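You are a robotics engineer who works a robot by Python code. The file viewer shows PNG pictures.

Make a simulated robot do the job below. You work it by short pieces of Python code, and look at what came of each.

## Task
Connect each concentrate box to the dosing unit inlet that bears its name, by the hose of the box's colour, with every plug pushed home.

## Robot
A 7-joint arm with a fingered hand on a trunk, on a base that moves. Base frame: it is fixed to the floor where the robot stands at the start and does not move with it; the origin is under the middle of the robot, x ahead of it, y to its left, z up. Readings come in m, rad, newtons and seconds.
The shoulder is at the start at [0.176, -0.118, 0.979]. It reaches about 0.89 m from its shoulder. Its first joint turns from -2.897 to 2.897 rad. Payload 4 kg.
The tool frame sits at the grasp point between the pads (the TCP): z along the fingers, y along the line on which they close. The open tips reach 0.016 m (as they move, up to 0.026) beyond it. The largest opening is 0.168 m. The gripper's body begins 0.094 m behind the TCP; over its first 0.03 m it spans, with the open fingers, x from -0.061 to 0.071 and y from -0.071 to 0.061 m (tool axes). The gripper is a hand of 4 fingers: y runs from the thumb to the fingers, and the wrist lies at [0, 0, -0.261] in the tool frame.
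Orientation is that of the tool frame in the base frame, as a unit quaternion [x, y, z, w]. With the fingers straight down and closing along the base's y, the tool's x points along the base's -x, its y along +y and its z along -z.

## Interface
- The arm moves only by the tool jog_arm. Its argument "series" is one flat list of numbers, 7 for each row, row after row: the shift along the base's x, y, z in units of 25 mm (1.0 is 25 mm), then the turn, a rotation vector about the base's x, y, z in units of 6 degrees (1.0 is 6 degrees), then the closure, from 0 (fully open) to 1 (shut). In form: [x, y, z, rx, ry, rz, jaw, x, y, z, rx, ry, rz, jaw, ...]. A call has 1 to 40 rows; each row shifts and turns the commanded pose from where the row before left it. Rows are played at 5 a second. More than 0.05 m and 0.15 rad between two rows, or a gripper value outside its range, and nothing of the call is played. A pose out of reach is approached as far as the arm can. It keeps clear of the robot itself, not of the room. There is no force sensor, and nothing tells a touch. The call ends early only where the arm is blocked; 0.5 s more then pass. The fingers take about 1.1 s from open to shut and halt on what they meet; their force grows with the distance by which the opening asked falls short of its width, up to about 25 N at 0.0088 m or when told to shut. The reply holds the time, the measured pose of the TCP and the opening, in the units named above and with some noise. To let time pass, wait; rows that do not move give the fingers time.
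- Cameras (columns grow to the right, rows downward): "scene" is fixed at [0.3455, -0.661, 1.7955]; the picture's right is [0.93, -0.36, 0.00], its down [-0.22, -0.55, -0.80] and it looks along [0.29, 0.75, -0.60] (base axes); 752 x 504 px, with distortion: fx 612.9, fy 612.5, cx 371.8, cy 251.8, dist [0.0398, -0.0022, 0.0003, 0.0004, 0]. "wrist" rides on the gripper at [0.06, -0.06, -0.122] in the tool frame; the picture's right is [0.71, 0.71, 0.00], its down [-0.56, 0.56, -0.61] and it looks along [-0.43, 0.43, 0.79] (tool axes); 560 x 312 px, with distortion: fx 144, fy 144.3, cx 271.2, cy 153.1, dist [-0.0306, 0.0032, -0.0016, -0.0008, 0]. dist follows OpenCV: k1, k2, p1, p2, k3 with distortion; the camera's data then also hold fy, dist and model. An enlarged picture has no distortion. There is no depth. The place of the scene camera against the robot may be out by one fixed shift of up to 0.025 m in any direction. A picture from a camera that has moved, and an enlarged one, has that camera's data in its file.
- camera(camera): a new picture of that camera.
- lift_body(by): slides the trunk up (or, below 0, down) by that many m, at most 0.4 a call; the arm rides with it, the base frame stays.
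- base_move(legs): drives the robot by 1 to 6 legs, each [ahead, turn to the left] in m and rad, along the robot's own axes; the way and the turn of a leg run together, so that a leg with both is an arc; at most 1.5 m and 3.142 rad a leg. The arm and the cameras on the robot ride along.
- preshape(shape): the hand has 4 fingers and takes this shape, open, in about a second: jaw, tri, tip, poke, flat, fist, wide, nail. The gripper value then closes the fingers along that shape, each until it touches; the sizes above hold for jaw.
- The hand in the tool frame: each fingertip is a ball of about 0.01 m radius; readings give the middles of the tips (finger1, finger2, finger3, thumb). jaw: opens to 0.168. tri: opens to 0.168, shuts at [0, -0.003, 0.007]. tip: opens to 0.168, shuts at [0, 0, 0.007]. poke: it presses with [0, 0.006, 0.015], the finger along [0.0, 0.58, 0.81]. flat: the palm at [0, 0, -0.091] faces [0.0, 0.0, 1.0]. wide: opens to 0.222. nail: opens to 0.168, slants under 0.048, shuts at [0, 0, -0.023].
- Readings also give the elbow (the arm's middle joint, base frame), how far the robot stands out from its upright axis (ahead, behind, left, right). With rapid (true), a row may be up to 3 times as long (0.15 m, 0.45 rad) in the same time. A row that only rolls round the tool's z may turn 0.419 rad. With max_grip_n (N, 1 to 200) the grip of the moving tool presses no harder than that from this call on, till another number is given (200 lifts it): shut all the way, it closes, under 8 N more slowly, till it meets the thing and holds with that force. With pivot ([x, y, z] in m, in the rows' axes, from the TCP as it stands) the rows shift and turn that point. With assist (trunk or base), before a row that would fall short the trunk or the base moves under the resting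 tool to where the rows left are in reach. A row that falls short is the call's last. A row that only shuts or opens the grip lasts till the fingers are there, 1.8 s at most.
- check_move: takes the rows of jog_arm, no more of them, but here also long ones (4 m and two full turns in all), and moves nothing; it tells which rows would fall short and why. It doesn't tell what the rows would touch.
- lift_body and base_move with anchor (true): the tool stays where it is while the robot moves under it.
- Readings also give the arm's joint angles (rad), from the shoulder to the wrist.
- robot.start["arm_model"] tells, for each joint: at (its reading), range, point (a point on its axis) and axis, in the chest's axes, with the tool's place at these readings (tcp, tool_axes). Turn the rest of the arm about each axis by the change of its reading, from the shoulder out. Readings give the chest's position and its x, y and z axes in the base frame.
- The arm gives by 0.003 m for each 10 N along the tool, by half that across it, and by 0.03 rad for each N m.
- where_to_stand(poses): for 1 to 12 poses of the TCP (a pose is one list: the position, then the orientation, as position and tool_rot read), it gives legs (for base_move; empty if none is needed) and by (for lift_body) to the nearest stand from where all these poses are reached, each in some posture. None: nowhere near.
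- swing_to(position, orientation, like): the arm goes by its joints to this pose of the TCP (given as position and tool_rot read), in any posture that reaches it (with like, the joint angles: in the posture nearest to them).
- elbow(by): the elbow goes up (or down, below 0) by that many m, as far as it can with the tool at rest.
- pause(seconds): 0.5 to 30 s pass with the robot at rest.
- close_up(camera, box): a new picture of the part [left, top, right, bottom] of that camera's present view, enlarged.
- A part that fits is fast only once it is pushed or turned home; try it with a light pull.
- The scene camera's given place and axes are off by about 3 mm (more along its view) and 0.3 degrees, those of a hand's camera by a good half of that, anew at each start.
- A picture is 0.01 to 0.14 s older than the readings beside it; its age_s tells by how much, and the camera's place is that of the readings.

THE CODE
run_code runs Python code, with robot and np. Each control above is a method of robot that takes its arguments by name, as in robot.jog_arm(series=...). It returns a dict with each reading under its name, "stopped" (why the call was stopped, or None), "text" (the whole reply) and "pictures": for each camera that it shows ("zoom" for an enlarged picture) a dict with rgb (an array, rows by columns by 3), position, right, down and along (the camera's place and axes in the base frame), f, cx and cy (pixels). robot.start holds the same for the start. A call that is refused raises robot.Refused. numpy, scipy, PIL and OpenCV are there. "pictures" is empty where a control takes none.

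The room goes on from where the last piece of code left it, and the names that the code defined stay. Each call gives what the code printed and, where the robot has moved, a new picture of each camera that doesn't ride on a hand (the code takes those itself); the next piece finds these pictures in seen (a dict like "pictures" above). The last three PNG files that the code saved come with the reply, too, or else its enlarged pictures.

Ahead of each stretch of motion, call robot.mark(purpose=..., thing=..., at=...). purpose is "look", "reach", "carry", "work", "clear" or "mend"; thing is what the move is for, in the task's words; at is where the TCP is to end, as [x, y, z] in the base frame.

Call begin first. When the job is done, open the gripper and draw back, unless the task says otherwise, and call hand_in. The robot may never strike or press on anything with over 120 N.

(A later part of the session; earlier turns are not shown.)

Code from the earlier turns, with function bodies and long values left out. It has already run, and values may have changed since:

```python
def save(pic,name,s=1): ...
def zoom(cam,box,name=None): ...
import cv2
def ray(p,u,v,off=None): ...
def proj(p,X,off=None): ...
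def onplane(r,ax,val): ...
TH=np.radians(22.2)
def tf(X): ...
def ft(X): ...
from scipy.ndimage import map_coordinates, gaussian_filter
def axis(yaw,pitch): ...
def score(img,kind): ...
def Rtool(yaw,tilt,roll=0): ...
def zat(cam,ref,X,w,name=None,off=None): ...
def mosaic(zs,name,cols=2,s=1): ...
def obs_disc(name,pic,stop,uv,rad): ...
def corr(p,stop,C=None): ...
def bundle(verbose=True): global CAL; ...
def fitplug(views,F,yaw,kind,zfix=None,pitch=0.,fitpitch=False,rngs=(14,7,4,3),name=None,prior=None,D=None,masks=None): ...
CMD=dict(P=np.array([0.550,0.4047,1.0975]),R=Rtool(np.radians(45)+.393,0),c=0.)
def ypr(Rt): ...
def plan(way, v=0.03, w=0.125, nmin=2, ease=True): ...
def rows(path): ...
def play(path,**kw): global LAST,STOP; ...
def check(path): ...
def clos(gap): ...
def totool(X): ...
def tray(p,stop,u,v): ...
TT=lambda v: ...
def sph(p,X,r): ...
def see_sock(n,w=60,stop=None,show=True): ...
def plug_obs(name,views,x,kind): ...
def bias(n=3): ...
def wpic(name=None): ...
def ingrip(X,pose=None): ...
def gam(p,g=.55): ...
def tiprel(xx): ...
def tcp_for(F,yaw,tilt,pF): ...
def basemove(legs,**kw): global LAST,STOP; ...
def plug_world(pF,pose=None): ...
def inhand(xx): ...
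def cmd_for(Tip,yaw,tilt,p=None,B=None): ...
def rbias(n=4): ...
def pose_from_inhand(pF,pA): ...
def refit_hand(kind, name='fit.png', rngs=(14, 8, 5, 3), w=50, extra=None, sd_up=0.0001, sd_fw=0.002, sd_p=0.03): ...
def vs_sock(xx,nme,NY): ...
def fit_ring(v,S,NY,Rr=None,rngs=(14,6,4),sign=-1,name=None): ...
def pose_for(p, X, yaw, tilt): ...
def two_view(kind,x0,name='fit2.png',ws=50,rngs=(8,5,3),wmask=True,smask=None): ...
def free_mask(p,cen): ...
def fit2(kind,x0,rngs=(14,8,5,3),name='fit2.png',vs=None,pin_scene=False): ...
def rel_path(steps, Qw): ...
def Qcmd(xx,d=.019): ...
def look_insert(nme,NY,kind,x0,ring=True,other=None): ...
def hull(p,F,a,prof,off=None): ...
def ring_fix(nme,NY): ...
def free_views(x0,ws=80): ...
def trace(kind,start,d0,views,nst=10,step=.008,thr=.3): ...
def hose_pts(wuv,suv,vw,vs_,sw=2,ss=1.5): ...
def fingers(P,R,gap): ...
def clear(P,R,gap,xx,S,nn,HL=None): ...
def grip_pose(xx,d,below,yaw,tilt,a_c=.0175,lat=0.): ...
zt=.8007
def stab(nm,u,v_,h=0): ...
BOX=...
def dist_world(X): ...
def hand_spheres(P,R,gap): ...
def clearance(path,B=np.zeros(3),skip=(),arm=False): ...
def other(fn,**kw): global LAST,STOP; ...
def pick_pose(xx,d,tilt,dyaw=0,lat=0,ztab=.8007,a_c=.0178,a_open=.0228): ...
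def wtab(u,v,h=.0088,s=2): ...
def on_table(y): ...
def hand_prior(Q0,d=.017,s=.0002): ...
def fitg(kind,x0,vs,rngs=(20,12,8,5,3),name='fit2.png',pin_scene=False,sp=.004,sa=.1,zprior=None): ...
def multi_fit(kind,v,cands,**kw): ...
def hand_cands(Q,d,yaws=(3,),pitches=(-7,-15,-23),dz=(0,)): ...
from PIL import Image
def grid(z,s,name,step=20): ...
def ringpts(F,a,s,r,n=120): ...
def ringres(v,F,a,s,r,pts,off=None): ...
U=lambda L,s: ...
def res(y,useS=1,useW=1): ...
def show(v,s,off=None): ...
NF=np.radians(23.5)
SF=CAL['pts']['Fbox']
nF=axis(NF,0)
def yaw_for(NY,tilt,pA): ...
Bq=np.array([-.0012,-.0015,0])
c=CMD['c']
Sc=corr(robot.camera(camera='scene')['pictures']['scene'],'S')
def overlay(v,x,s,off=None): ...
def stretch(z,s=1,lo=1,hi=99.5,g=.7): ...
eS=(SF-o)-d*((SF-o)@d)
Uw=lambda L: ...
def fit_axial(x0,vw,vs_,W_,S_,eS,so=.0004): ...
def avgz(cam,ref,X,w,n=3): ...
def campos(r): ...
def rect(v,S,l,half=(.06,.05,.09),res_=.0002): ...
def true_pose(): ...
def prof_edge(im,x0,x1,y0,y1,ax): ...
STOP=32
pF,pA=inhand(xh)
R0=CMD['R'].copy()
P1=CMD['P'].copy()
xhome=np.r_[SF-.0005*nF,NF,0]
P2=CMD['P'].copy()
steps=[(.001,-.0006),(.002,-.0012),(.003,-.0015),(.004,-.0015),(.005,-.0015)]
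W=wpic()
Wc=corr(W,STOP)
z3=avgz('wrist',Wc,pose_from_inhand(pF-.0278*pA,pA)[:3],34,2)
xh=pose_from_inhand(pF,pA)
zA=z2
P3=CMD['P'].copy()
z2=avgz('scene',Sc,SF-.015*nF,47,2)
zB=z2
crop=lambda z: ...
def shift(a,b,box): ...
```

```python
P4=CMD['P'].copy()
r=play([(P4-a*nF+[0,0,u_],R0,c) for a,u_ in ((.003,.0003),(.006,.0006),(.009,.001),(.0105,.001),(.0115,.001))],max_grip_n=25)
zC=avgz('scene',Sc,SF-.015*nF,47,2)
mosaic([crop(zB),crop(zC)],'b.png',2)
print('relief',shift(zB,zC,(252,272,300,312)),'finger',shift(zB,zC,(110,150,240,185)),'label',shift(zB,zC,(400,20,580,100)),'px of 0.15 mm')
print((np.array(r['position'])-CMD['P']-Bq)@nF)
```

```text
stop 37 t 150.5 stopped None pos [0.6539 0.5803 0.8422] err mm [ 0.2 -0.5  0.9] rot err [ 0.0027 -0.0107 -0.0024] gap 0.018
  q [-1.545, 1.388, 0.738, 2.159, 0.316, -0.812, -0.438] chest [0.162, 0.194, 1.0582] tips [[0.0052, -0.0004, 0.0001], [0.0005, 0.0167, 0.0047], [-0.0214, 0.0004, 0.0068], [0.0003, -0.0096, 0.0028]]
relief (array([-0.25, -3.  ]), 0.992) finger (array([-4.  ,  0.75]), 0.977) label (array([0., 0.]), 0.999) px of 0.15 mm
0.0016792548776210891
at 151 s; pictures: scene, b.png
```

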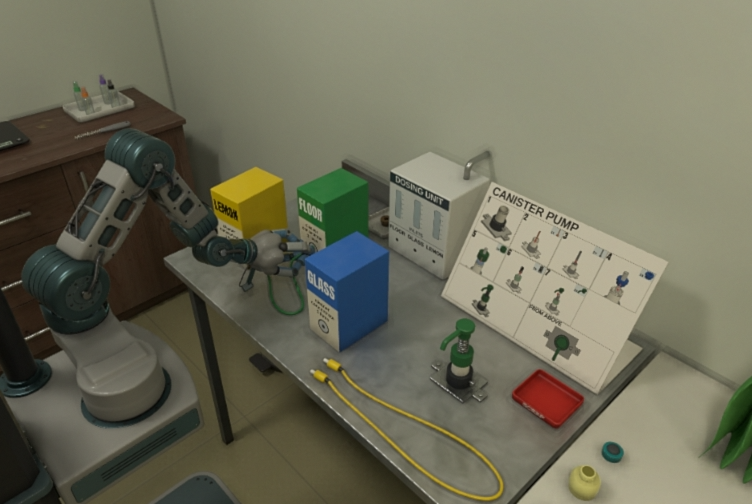

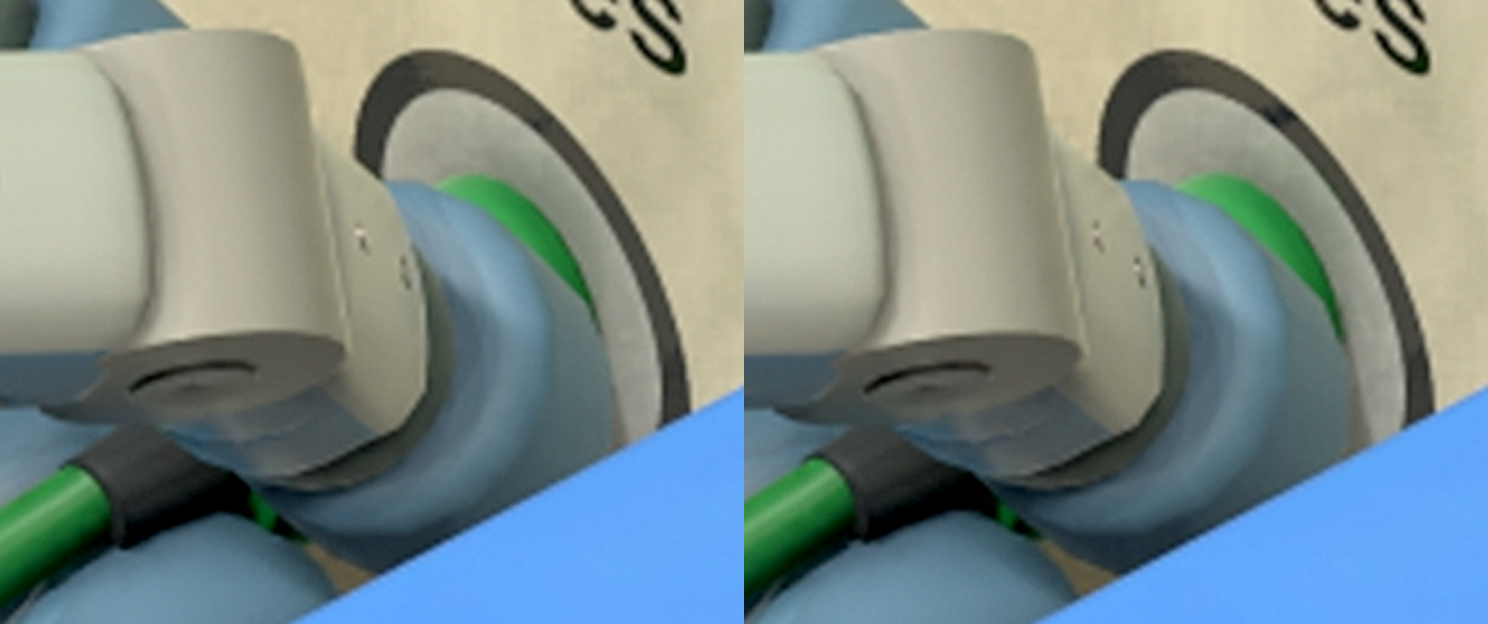

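```python
P5=CMD['P'].copy(); y_=ypr(R0); co_=clos(.044)
goal=P5-.045*nF+[0,0,.075]
robot.mark(purpose='clear',thing='green plug in the FLOOR box',at=[float(v) for v in goal])
r=play([(P5+.0015*nF,R0,co_)]*3,max_grip_n=25)
path=plan([(P5-.012*nF+[0,0,.006],y_[0],np.radians(59),co_),(P5-.028*nF+[0,0,.03],y_[0],np.radians(52),clos(.05)),(goal,y_[0]+np.radians(3),np.radians(40),clos(.05))],v=.012,w=.07)
clearance(path,Bq,arm=True)
if r['finger_gap']>.035:
    r=play(path)
W=wpic('a.png'); Wc=corr(W,STOP)
z4=zat('scene',Sc,ft([.76,.27,.85]),170); save(gam(z4,.8),'b.png',2)
```

```text
stop 38 t 151.6 stopped None pos [0.6544 0.5815 0.8414] err mm [-0.7  0.1  0.1] rot err [ 0.0013 -0.0061 -0.0018] gap 0.0459
  q [-1.539, 1.384, 0.738, 2.157, 0.311, -0.805, -0.445] chest [0.1616, 0.1939, 1.0582] tips [[0.0321, -0.0002, 0.0069], [-0.0007, 0.0322, 0.0066], [-0.0324, 0.0, 0.0065], [0.0004, -0.0373, 0.0081]]
clear mm: {'green': (7, 'tip', 0), 'yellow': (28, 'mid', 5), 'table': (7, 'tip', 0)} [-1.43  1.38  0.2   2.22  0.05  0.02 -0.73]
stop 39 t 154.0 stopped None pos [0.6103 0.5606 0.9159] err mm [-2.1 -2.3 -0.4] rot err [-0.0001 -0.0024 -0.0018] gap 0.0484
  q [-1.426, 1.379, 0.199, 2.222, 0.054, 0.021, -0.723] chest [0.1617, 0.1948, 1.0573] tips [[0.0335, 0.0005, 0.0075], [-0.0005, 0.0335, 0.0072], [-0.0345, 0.0, 0.0066], [0.001, -0.0342, 0.007]]
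at 154 s; pictures: scene, a.png, b.png
```

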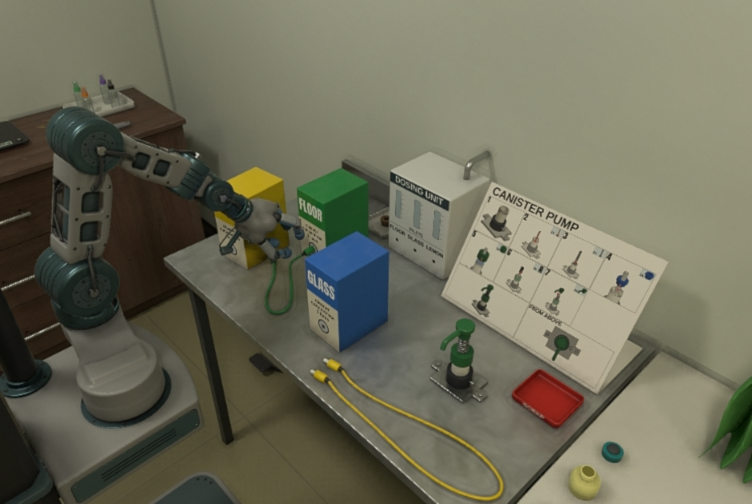

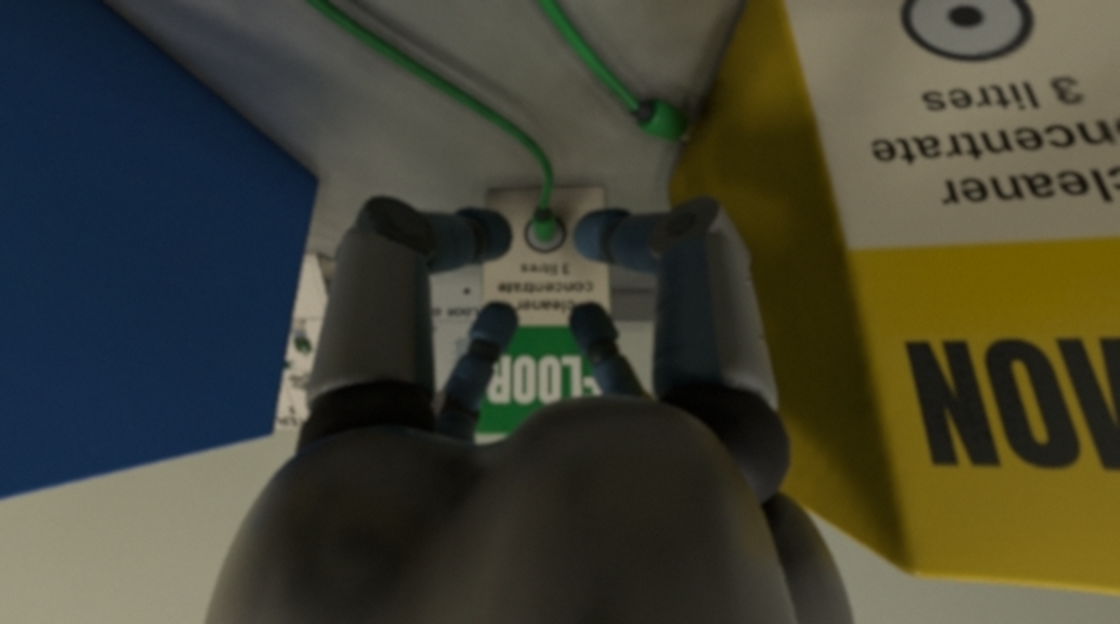

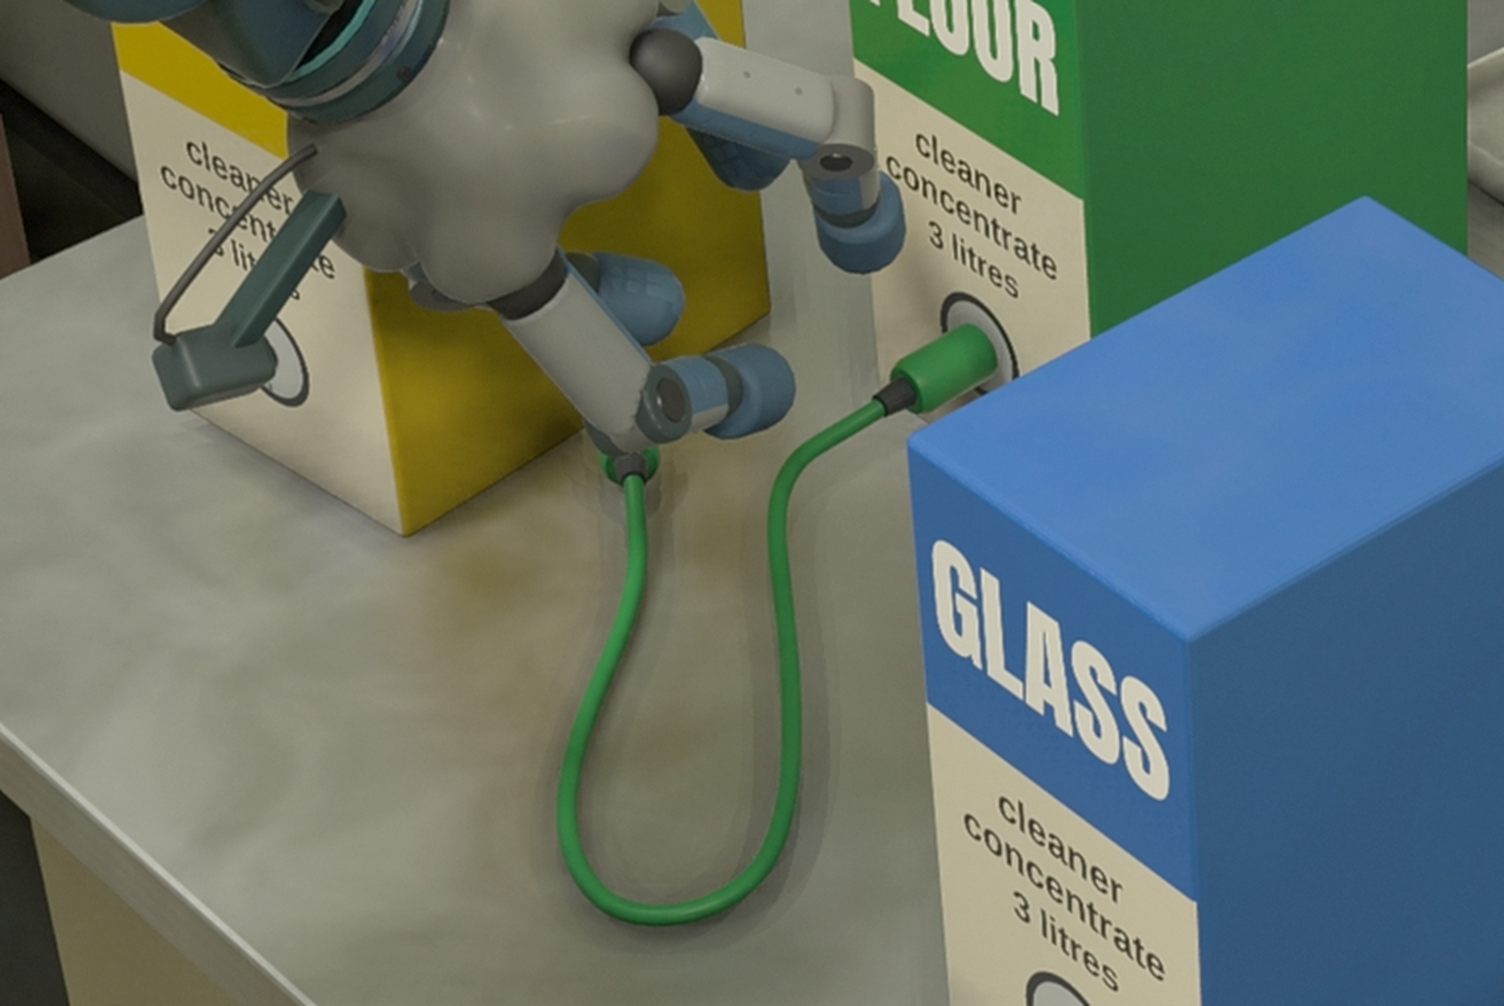

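```python
zc4=corr(z4,'S')
hose_px=[(632,478),(637,560),(605,670),(572,770),(575,860),(620,910),(680,915),(760,875),(787,790),(790,680),(778,560)]
H=np.array([onplane(ray(zc4,*U([p],2)[0]),2,.8035) for p in hose_px]); print(np.array([tf(h) for h in H])[:,:2].round(3))
X=onplane(ray(Wc,331,59),2,.8094); print(tf(X))
v=corr(zat('wrist',Wc,X,60),STOP); save(gam(v),'a.png',2)
cands=[np.r_[X+.012*axis(TH+np.radians(h),0),TH+np.radians(h),0] for h in (45,55,65,75)]
xg=multi_fit('g',v,cands,zprior=on_table); print(tf(xg[:3]),np.degrees(xg[3]-TH))
for p in [(403,535),(770,315)]: print('yellow corner',tf(onplane(ray(zc4,*U([p],2)[0]),2,zt)))
print(BOX)
```

```text
[[0.776 0.353]
 [0.754 0.32 ]
 [0.717 0.286]
 [0.685 0.257]
 [0.663 0.225]
 [0.66  0.201]
 [0.671 0.188]
 [0.696 0.186]
 [0.723 0.209]
 [0.753 0.246]
 [0.784 0.292]]
[0.7796 0.3591 0.8094]
fit [0.5886 0.641  0.8092] [80.3 -8.6] [187, 49]
[0.7871 0.3711 0.8092] 58.111686368380134
yellow corner [0.7129 0.3802 0.8007]
yellow corner [0.8584 0.3944 0.8007]
{'blue': (0.6895, 0.841, -0.007, 0.097, 1.006, 0), 'green': (0.857, 1.008, 0.235, 0.34, 1.006, 1.3), 'yellow': (0.7045, 0.855, 0.376, 0.481, 1.006, 6.6), 'du': (1.044, 1.19, 0.002, 0.2, 1.04, 0)}
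at 154 s; pictures: a.png, fit2.png
```

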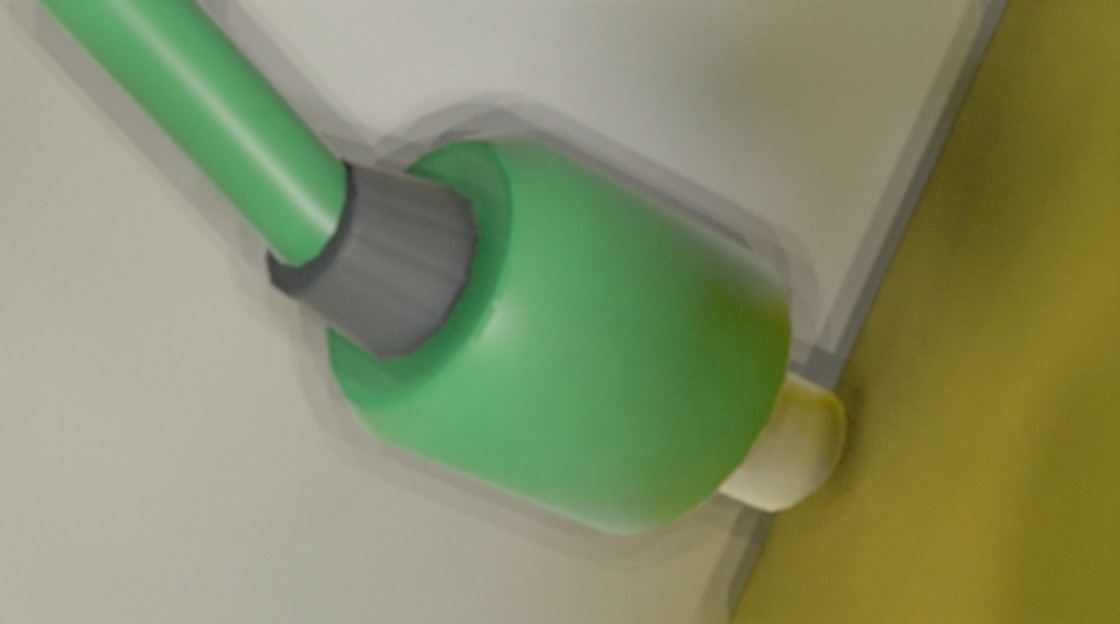

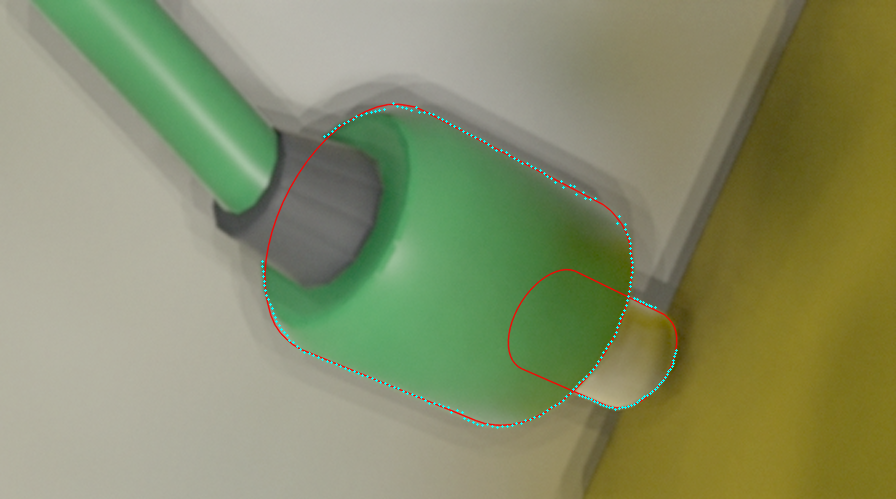

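```python
def centerline(v,kind,seed,direc,n,step,half):
    sc=score(v['rgb'],kind); p=np.array(seed,float); d=np.array(direc,float); d/=np.linalg.norm(d); out=[]
    for i in range(n):
        nn=np.array([-d[1],d[0]]); k=np.arange(-half,half+.01,.25); Q=p+k[:,None]*nn
        if Q.min()<1 or Q[:,0].max()>sc.shape[1]-2 or Q[:,1].max()>sc.shape[0]-2: break
        w=map_coordinates(sc,[Q[:,1],Q[:,0]],order=1); w=np.maximum(w-(w.max()+w.min())/2,0); q=p+nn*(w@k)/w.sum()
        if out: d=.3*d+.7*(q-out[-1])/np.linalg.norm(q-out[-1]); d/=np.linalg.norm(d)
        out.append(q); p=q+step*d
    return np.array(out)
Ls=centerline(zc4,'g',(316,243),(0,1),80,7,10); print(len(Ls))
zw_=corr(zoom('wrist',[140,0,400,145]),STOP); save(gam(zw_),'a.png',2)
Lw1=centerline(zw_,'g',proj(zw_,xg[:3]-.042*axis(*xg[3:])),(-1,-1),30,7,12)
def match(vA,LA,vB,LB):
    out=[]
    for p in LA:
        o,d=ray(vA,*p); best=None
        LBi=np.stack([np.interp(np.linspace(0,len(LB)-1,600),np.arange(len(LB)),LB[:,k]) for k in (0,1)],1)
        for q in LBi:
            o2,d2=ray(vB,*q); n_=np.cross(d,d2); e=abs((o2-o)@n_)/np.linalg.norm(n_); t_=np.cross(o2-o,d2)@n_/(n_@n_); X=o+t_*d
            if .795<X[2]<.86 and (best is None or e<best[0]): best=(e,X)
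        out.append(np.r_[tf(best[1]),best[0]])
    return np.array(out)
print(match(zw_,Lw1[::2],zc4,Ls[:25]).round(4))
```

```text
80
[[0.7664 0.3377 0.8126 0.0001]
 [0.7624 0.3318 0.8105 0.    ]
 [0.7584 0.326  0.8086 0.    ]
 [0.7545 0.3207 0.8068 0.0001]
 [0.7501 0.3154 0.8059 0.    ]
 [0.7457 0.3106 0.8051 0.    ]
 [0.7413 0.3062 0.8046 0.    ]
 [0.737  0.3021 0.8043 0.0001]
 [0.7326 0.2983 0.8043 0.    ]
 [0.7286 0.2948 0.8042 0.    ]
 [0.7247 0.2916 0.8042 0.    ]]
at 154 s; pictures: a.png
```

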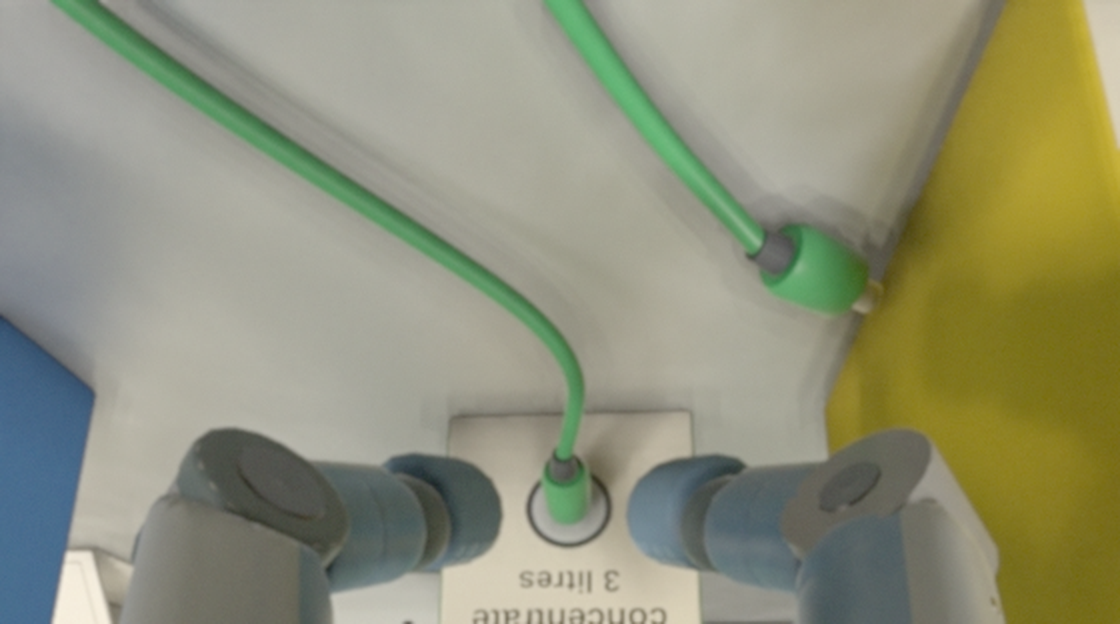

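```python
yh=TH+np.radians(42); G=ft([.732,.2978,.8178])-Bq; cg=clos(.034)
robot.mark(purpose='reach',thing='green hose behind its free plug',at=[float(v) for v in G])
path=plan([(ft([.748,.288,.895]),TH+np.radians(22),np.radians(16),clos(.04)),(G+[0,0,.03],yh,np.radians(1),cg),(G,yh,0,cg)],v=.016,w=.11)
clearance(path,Bq,arm=True); r=robot.check_move(series=rows(path)); print(len(path),r['text'][:50])
if 'every row' in r['text']:
    r=play(path,max_grip_n=4)
    W=wpic(); Wc=corr(W,STOP); z=zat('wrist',Wc,true_pose()[0],200); save(gam(z),'a.png',2)
    z4=zat('scene',Sc,ft([.75,.30,.84]),130); save(gam(z4,.8),'b.png',1.5)
```

```text
clear mm: {'green': (47, 'tip', 0), 'yellow': (7, 'mid', 13), 'table': (-1, 'tip', 13)} [-1.15  1.08  0.53  1.88 -0.    0.74 -1.45]
14 every row is in reach
fingertips at the last pose,
stop 40 t 157.2 stopped None pos [0.5649 0.5528 0.8192] err mm [-1.5 -1.   1.4] rot err [ 0.0003 -0.002   0.0005] gap 0.0342
  q [-1.157, 1.089, 0.527, 1.873, -0.002, 0.738, -1.447] chest [0.1619, 0.1947, 1.0573] tips [[0.0263, -0.0013, 0.0068], [0.0001, 0.027, 0.0071], [-0.0264, 0.0005, 0.0073], [0.0004, -0.0267, 0.0076]]
at 157 s; pictures: scene, a.png, b.png
```

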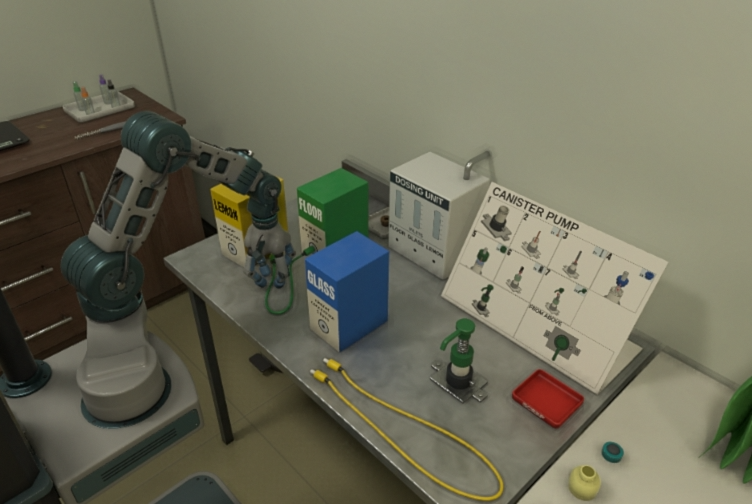

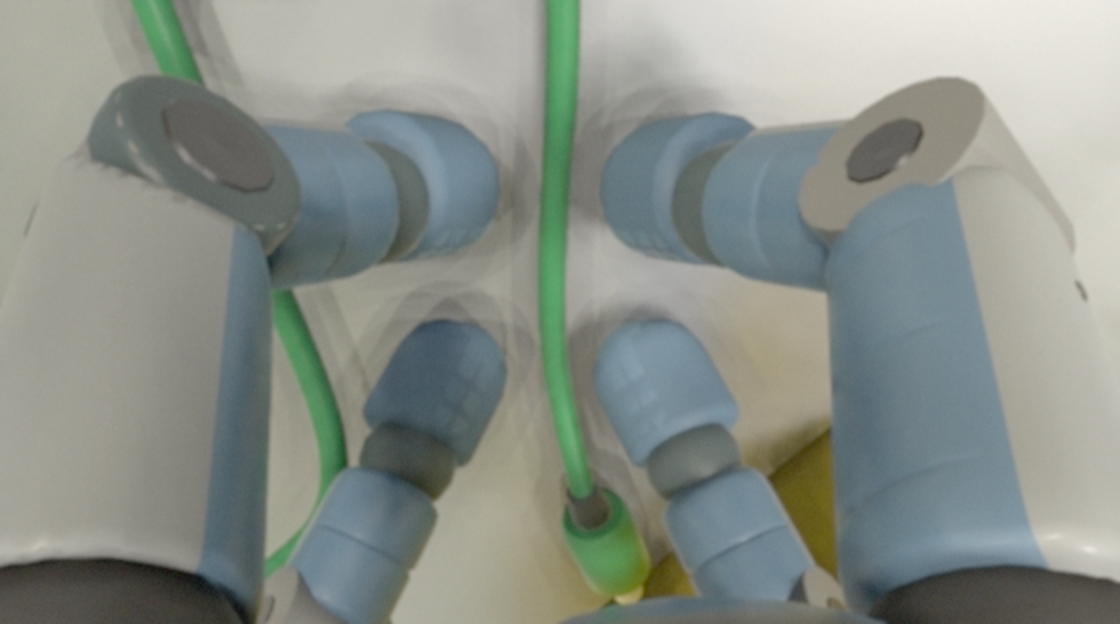

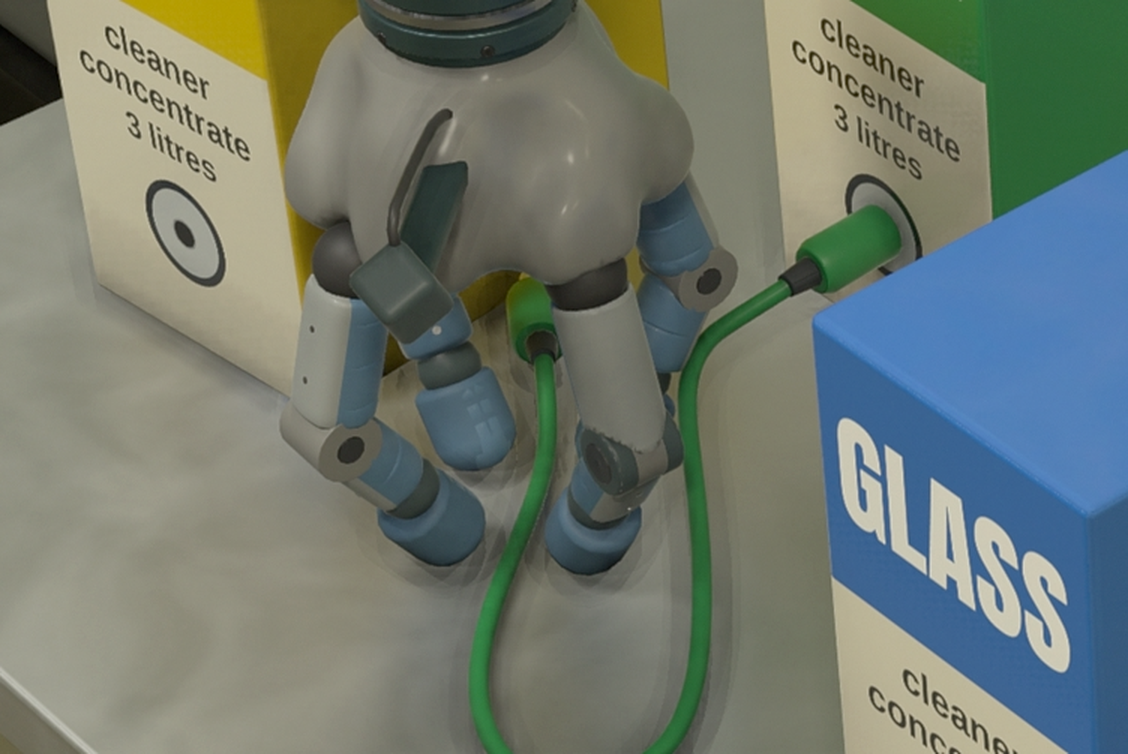

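```python
r=play([(CMD['P']-[0,0,.0004],CMD['R'],clos(.002))],max_grip_n=4)
W=wpic(); Wc=corr(W,STOP); z=zat('wrist',Wc,true_pose()[0],140); save(gam(z),'a.png',2)
z4=zat('scene',Sc,ft([.74,.30,.82]),70); save(gam(z4,.8),'b.png',1.3)
```

```text
stop 41 t 158.9 stopped None pos [0.565  0.5523 0.8212] err mm [-1.4 -1.5  3.8] rot err [ 0.0013 -0.0079  0.0005] gap 0.0001
  q [-1.157, 1.089, 0.522, 1.873, 0.0, 0.742, -1.447] chest [0.1614, 0.1943, 1.0575] tips [[0.0121, -0.0002, 0.0108], [0.0004, 0.0109, 0.0099], [-0.0109, 0.0005, 0.0102], [-0.0004, -0.0099, 0.01]]
at 159 s; pictures: scene, a.png, b.png
```

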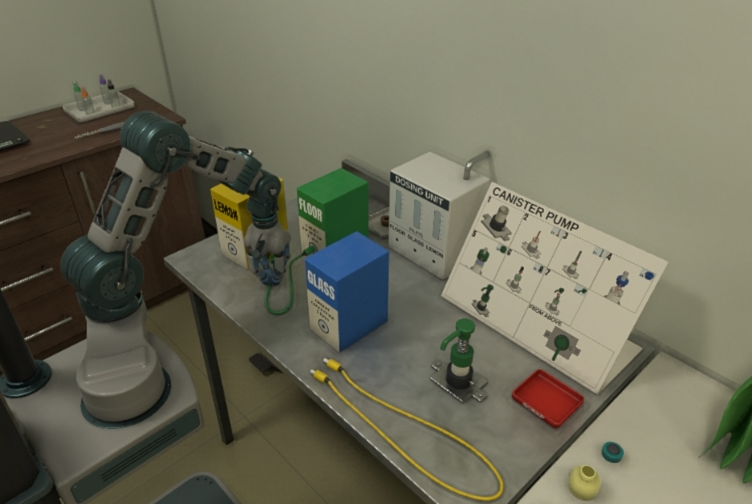

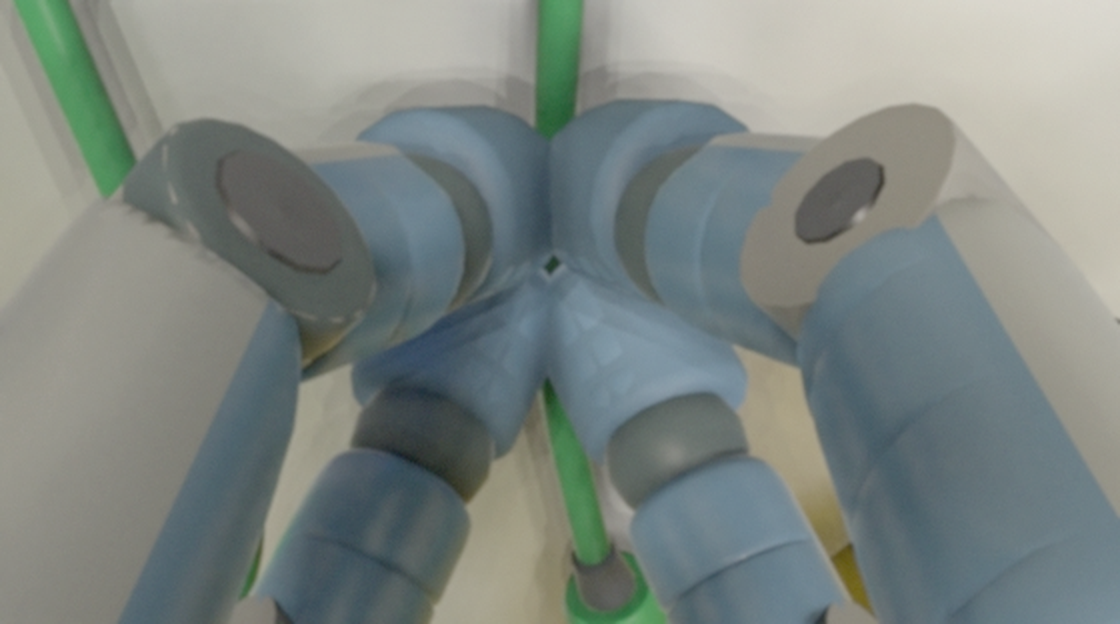

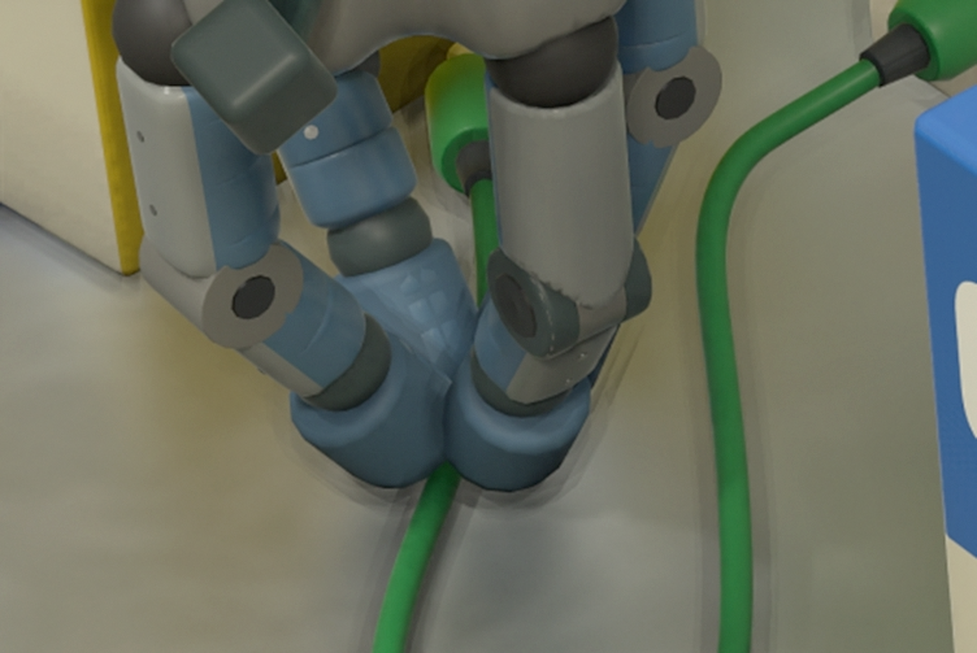

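```python
P6=CMD['P'].copy(); goal=P6+ft([-.042,-.055,.0015])-ft([0,0,0])
robot.mark(purpose='work',thing='draw the free green plug away from the yellow box',at=[float(v) for v in goal])
path=plan([(P6+[0,0,.0012]+.1*(goal-P6),yh,0,CMD['c']),(goal,yh+np.radians(6),0,CMD['c'])],v=.012)
clearance(path,Bq,arm=True)
r=play(path,max_grip_n=4)
W=wpic(); Wc=corr(W,STOP); z=zat('wrist',Wc,true_pose()[0],200); save(gam(z),'a.png',2)
z4=zat('scene',Sc,ft([.72,.26,.83]),150); save(gam(z4,.8),'b.png',1.5)
```

```text
clear mm: {'green': (58, 'mid', 0), 'yellow': (15, 'mid', 0), 'table': (0, 'tip', 0)} [-1.15  1.24  0.41  2.07 -0.    0.66 -1.71]
stop 42 t 160.8 stopped None pos [0.5477 0.4884 0.8205] err mm [-0.6  1.4  1.6] rot err [ 0.0072 -0.0045 -0.0023] gap 0.0001
  q [-1.141, 1.227, 0.396, 2.084, -0.009, 0.654, -1.698] chest [0.1618, 0.1947, 1.0574] tips [[0.0117, -0.0001, 0.0105], [0.0005, 0.0118, 0.0087], [-0.0109, 0.0005, 0.0102], [-0.0004, -0.0099, 0.01]]
at 161 s; pictures: scene, a.png, b.png
```

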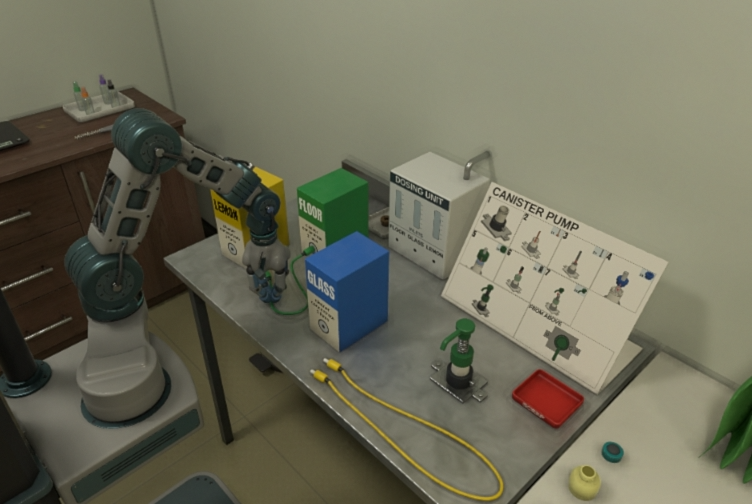

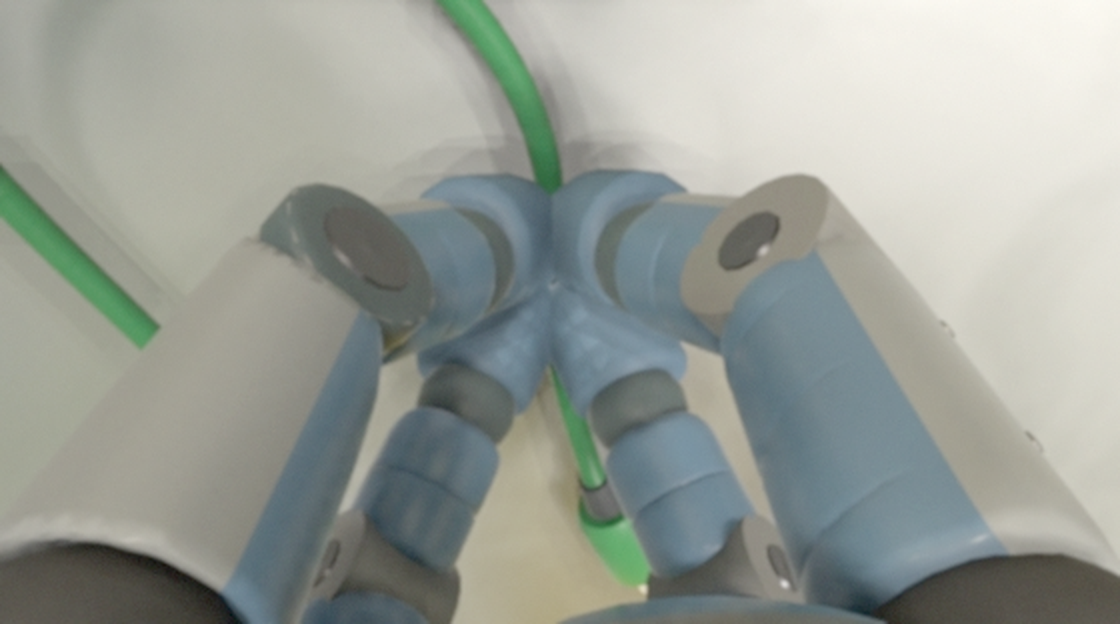

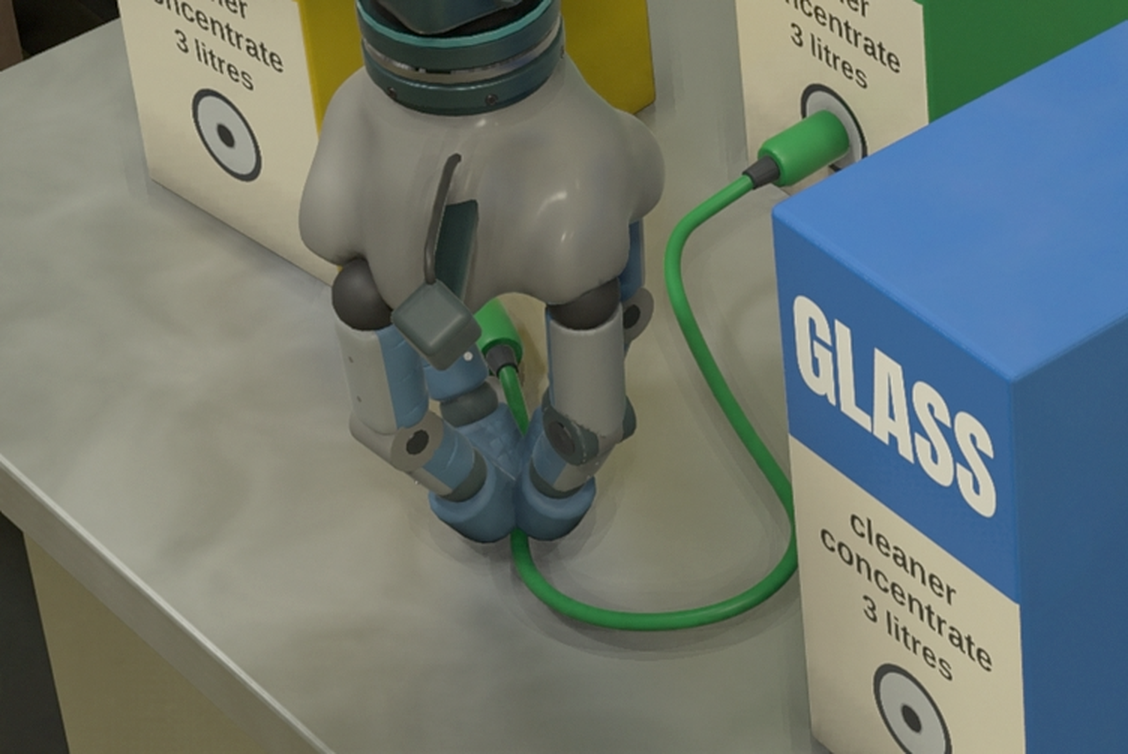

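```python
P7=CMD['P'].copy(); y7=ypr(CMD['R'])[0]; cg=clos(.043)
robot.mark(purpose='reach',thing='free green plug',at=[float(v) for v in ft([.715,.285,.8185])])
path=[(P7+[0,0,.001],CMD['R'],clos(.02)),(P7+[0,0,.003],CMD['R'],cg)]+[(P7+[0,0,h]+a*axis(y7+.1,0),Rtool(y7+dy,np.radians(1)),cg) for a,h,dy in ((.002,.007,.03),(.008,.012,.08),(.015,.016,.13),(.02,.018,.17))]
r=play(path,max_grip_n=4)
W=wpic(); Wc=corr(W,STOP); z=zat('wrist',Wc,true_pose()[0],200); save(gam(z),'a.png',2)
z4=zat('scene',Sc,ft([.72,.26,.83]),150); save(gam(z4,.8),'b.png',1.5)
```

```text
stop 43 t 162.3 stopped None pos [0.5518 0.5052 0.8361] err mm [-1.4 -1.2 -0.8] rot err [-0.0002 -0.0041 -0.0068] gap 0.042
  q [-1.131, 1.176, 0.372, 2.049, -0.019, 0.71, -1.819] chest [0.1618, 0.1948, 1.0573] tips [[0.031, -0.0002, 0.0073], [-0.0007, 0.0313, 0.0072], [-0.0315, 0.0007, 0.0064], [0.0004, -0.0315, 0.007]]
at 162 s; pictures: scene, a.png, b.png
```

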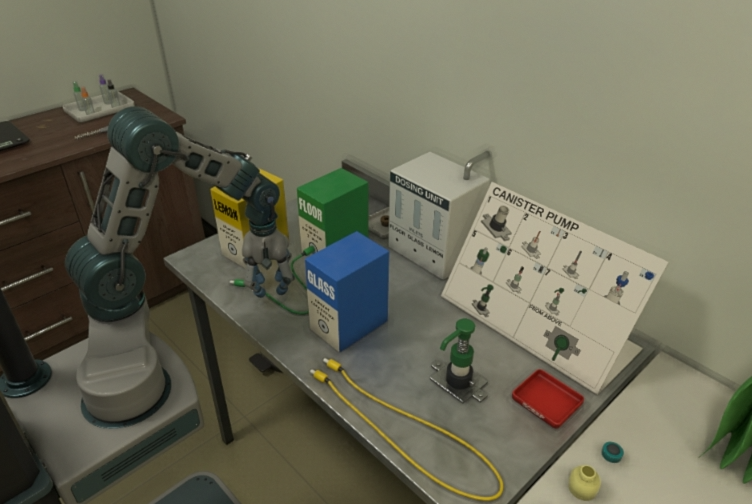

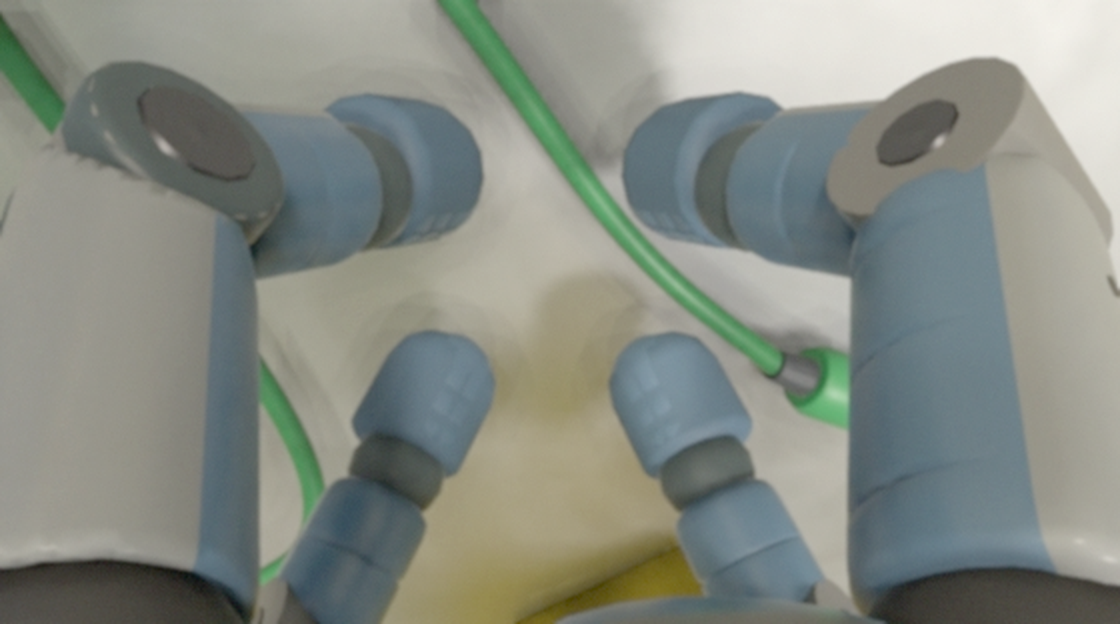

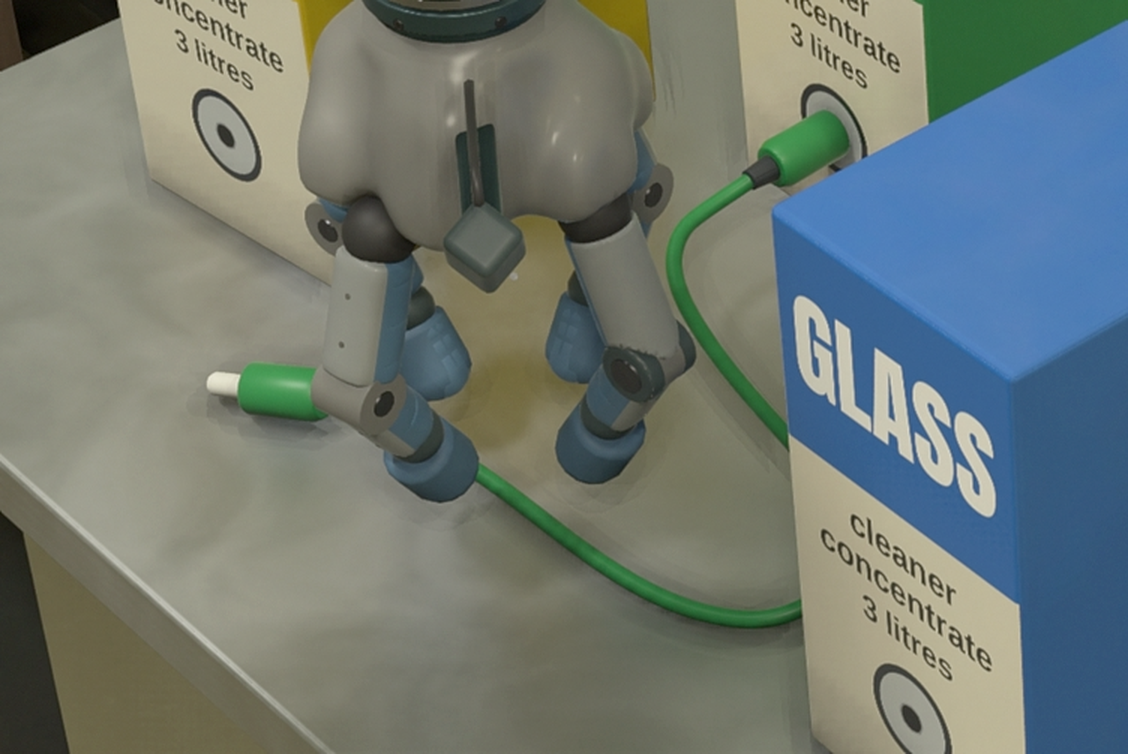

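```python
X=onplane(ray(corr(z4,'S'),*U([(245,387)],1.5)[0]),2,.8094); print(tf(X))
vS=corr(avgz('scene',Sc,X-.01*axis(TH+np.radians(135),0),40,2),'S')
cands=[np.r_[X,TH+np.radians(h),0] for h in (120,130,140,150)]
xg=multi_fit('g',vS,cands,zprior=on_table); print(tf(xg[:3]),np.degrees(xg[3]-TH))
G,yy=pick_pose(xg,.02,np.radians(2)); G[2]=.8185
for dy in (0,-10,-15):
    path=plan([(G+[0,0,.02],yy+np.radians(dy),np.radians(2),cg),(G,yy+np.radians(dy),np.radians(2),cg)],v=.02,w=.14)
    r=robot.check_move(series=rows(path)); print(dy,r['text'][:400]); clearance(path,Bq,arm=True)
```

```text
[0.6547 0.3489 0.8094]
fit [0.4755 0.5698 0.8093] [141.6  -6.6] [128, 83]
[0.6556 0.3479 0.8093] 119.35311456025715
0 every row is in reach
fingertips at the last pose, as now bent (base frame): [[0.507, 0.514, 0.811], [0.473, 0.541, 0.812], [0.5, 0.575, 0.814], [0.534, 0.548, 0.811]]
clear mm: {'yellow': (3, 'mid', 7), 'table': (-1, 'tip', 10)} [-1.15  1.06  0.37  2.13 -0.04  0.65 -2.75]
-10 every row is in reach
fingertips at the last pose, as now bent (base frame): [[0.501, 0.514, 0.811], [0.472, 0.547, 0.813], [0.505, 0.576, 0.814], [0.534, 0.543, 0.811]]
clear mm: {'yellow': (0, 'mid', 6), 'table': (-1, 'tip', 8)} [-1.17  1.08  0.38  2.13 -0.04  0.64 -2.58]
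-15 every row is in reach
fingertips at the last pose, as now bent (base frame): [[0.499, 0.514, 0.811], [0.473, 0.549, 0.813], [0.508, 0.575, 0.814], [0.534, 0.54, 0.811]]
clear mm: {'yellow': (-2, 'mid', 6), 'table': (-1, 'tip', 8)} [-1.17  1.09  0.38  2.13 -0.04  0.64 -2.49]
at 162 s; pictures: scene, fit2.png
```

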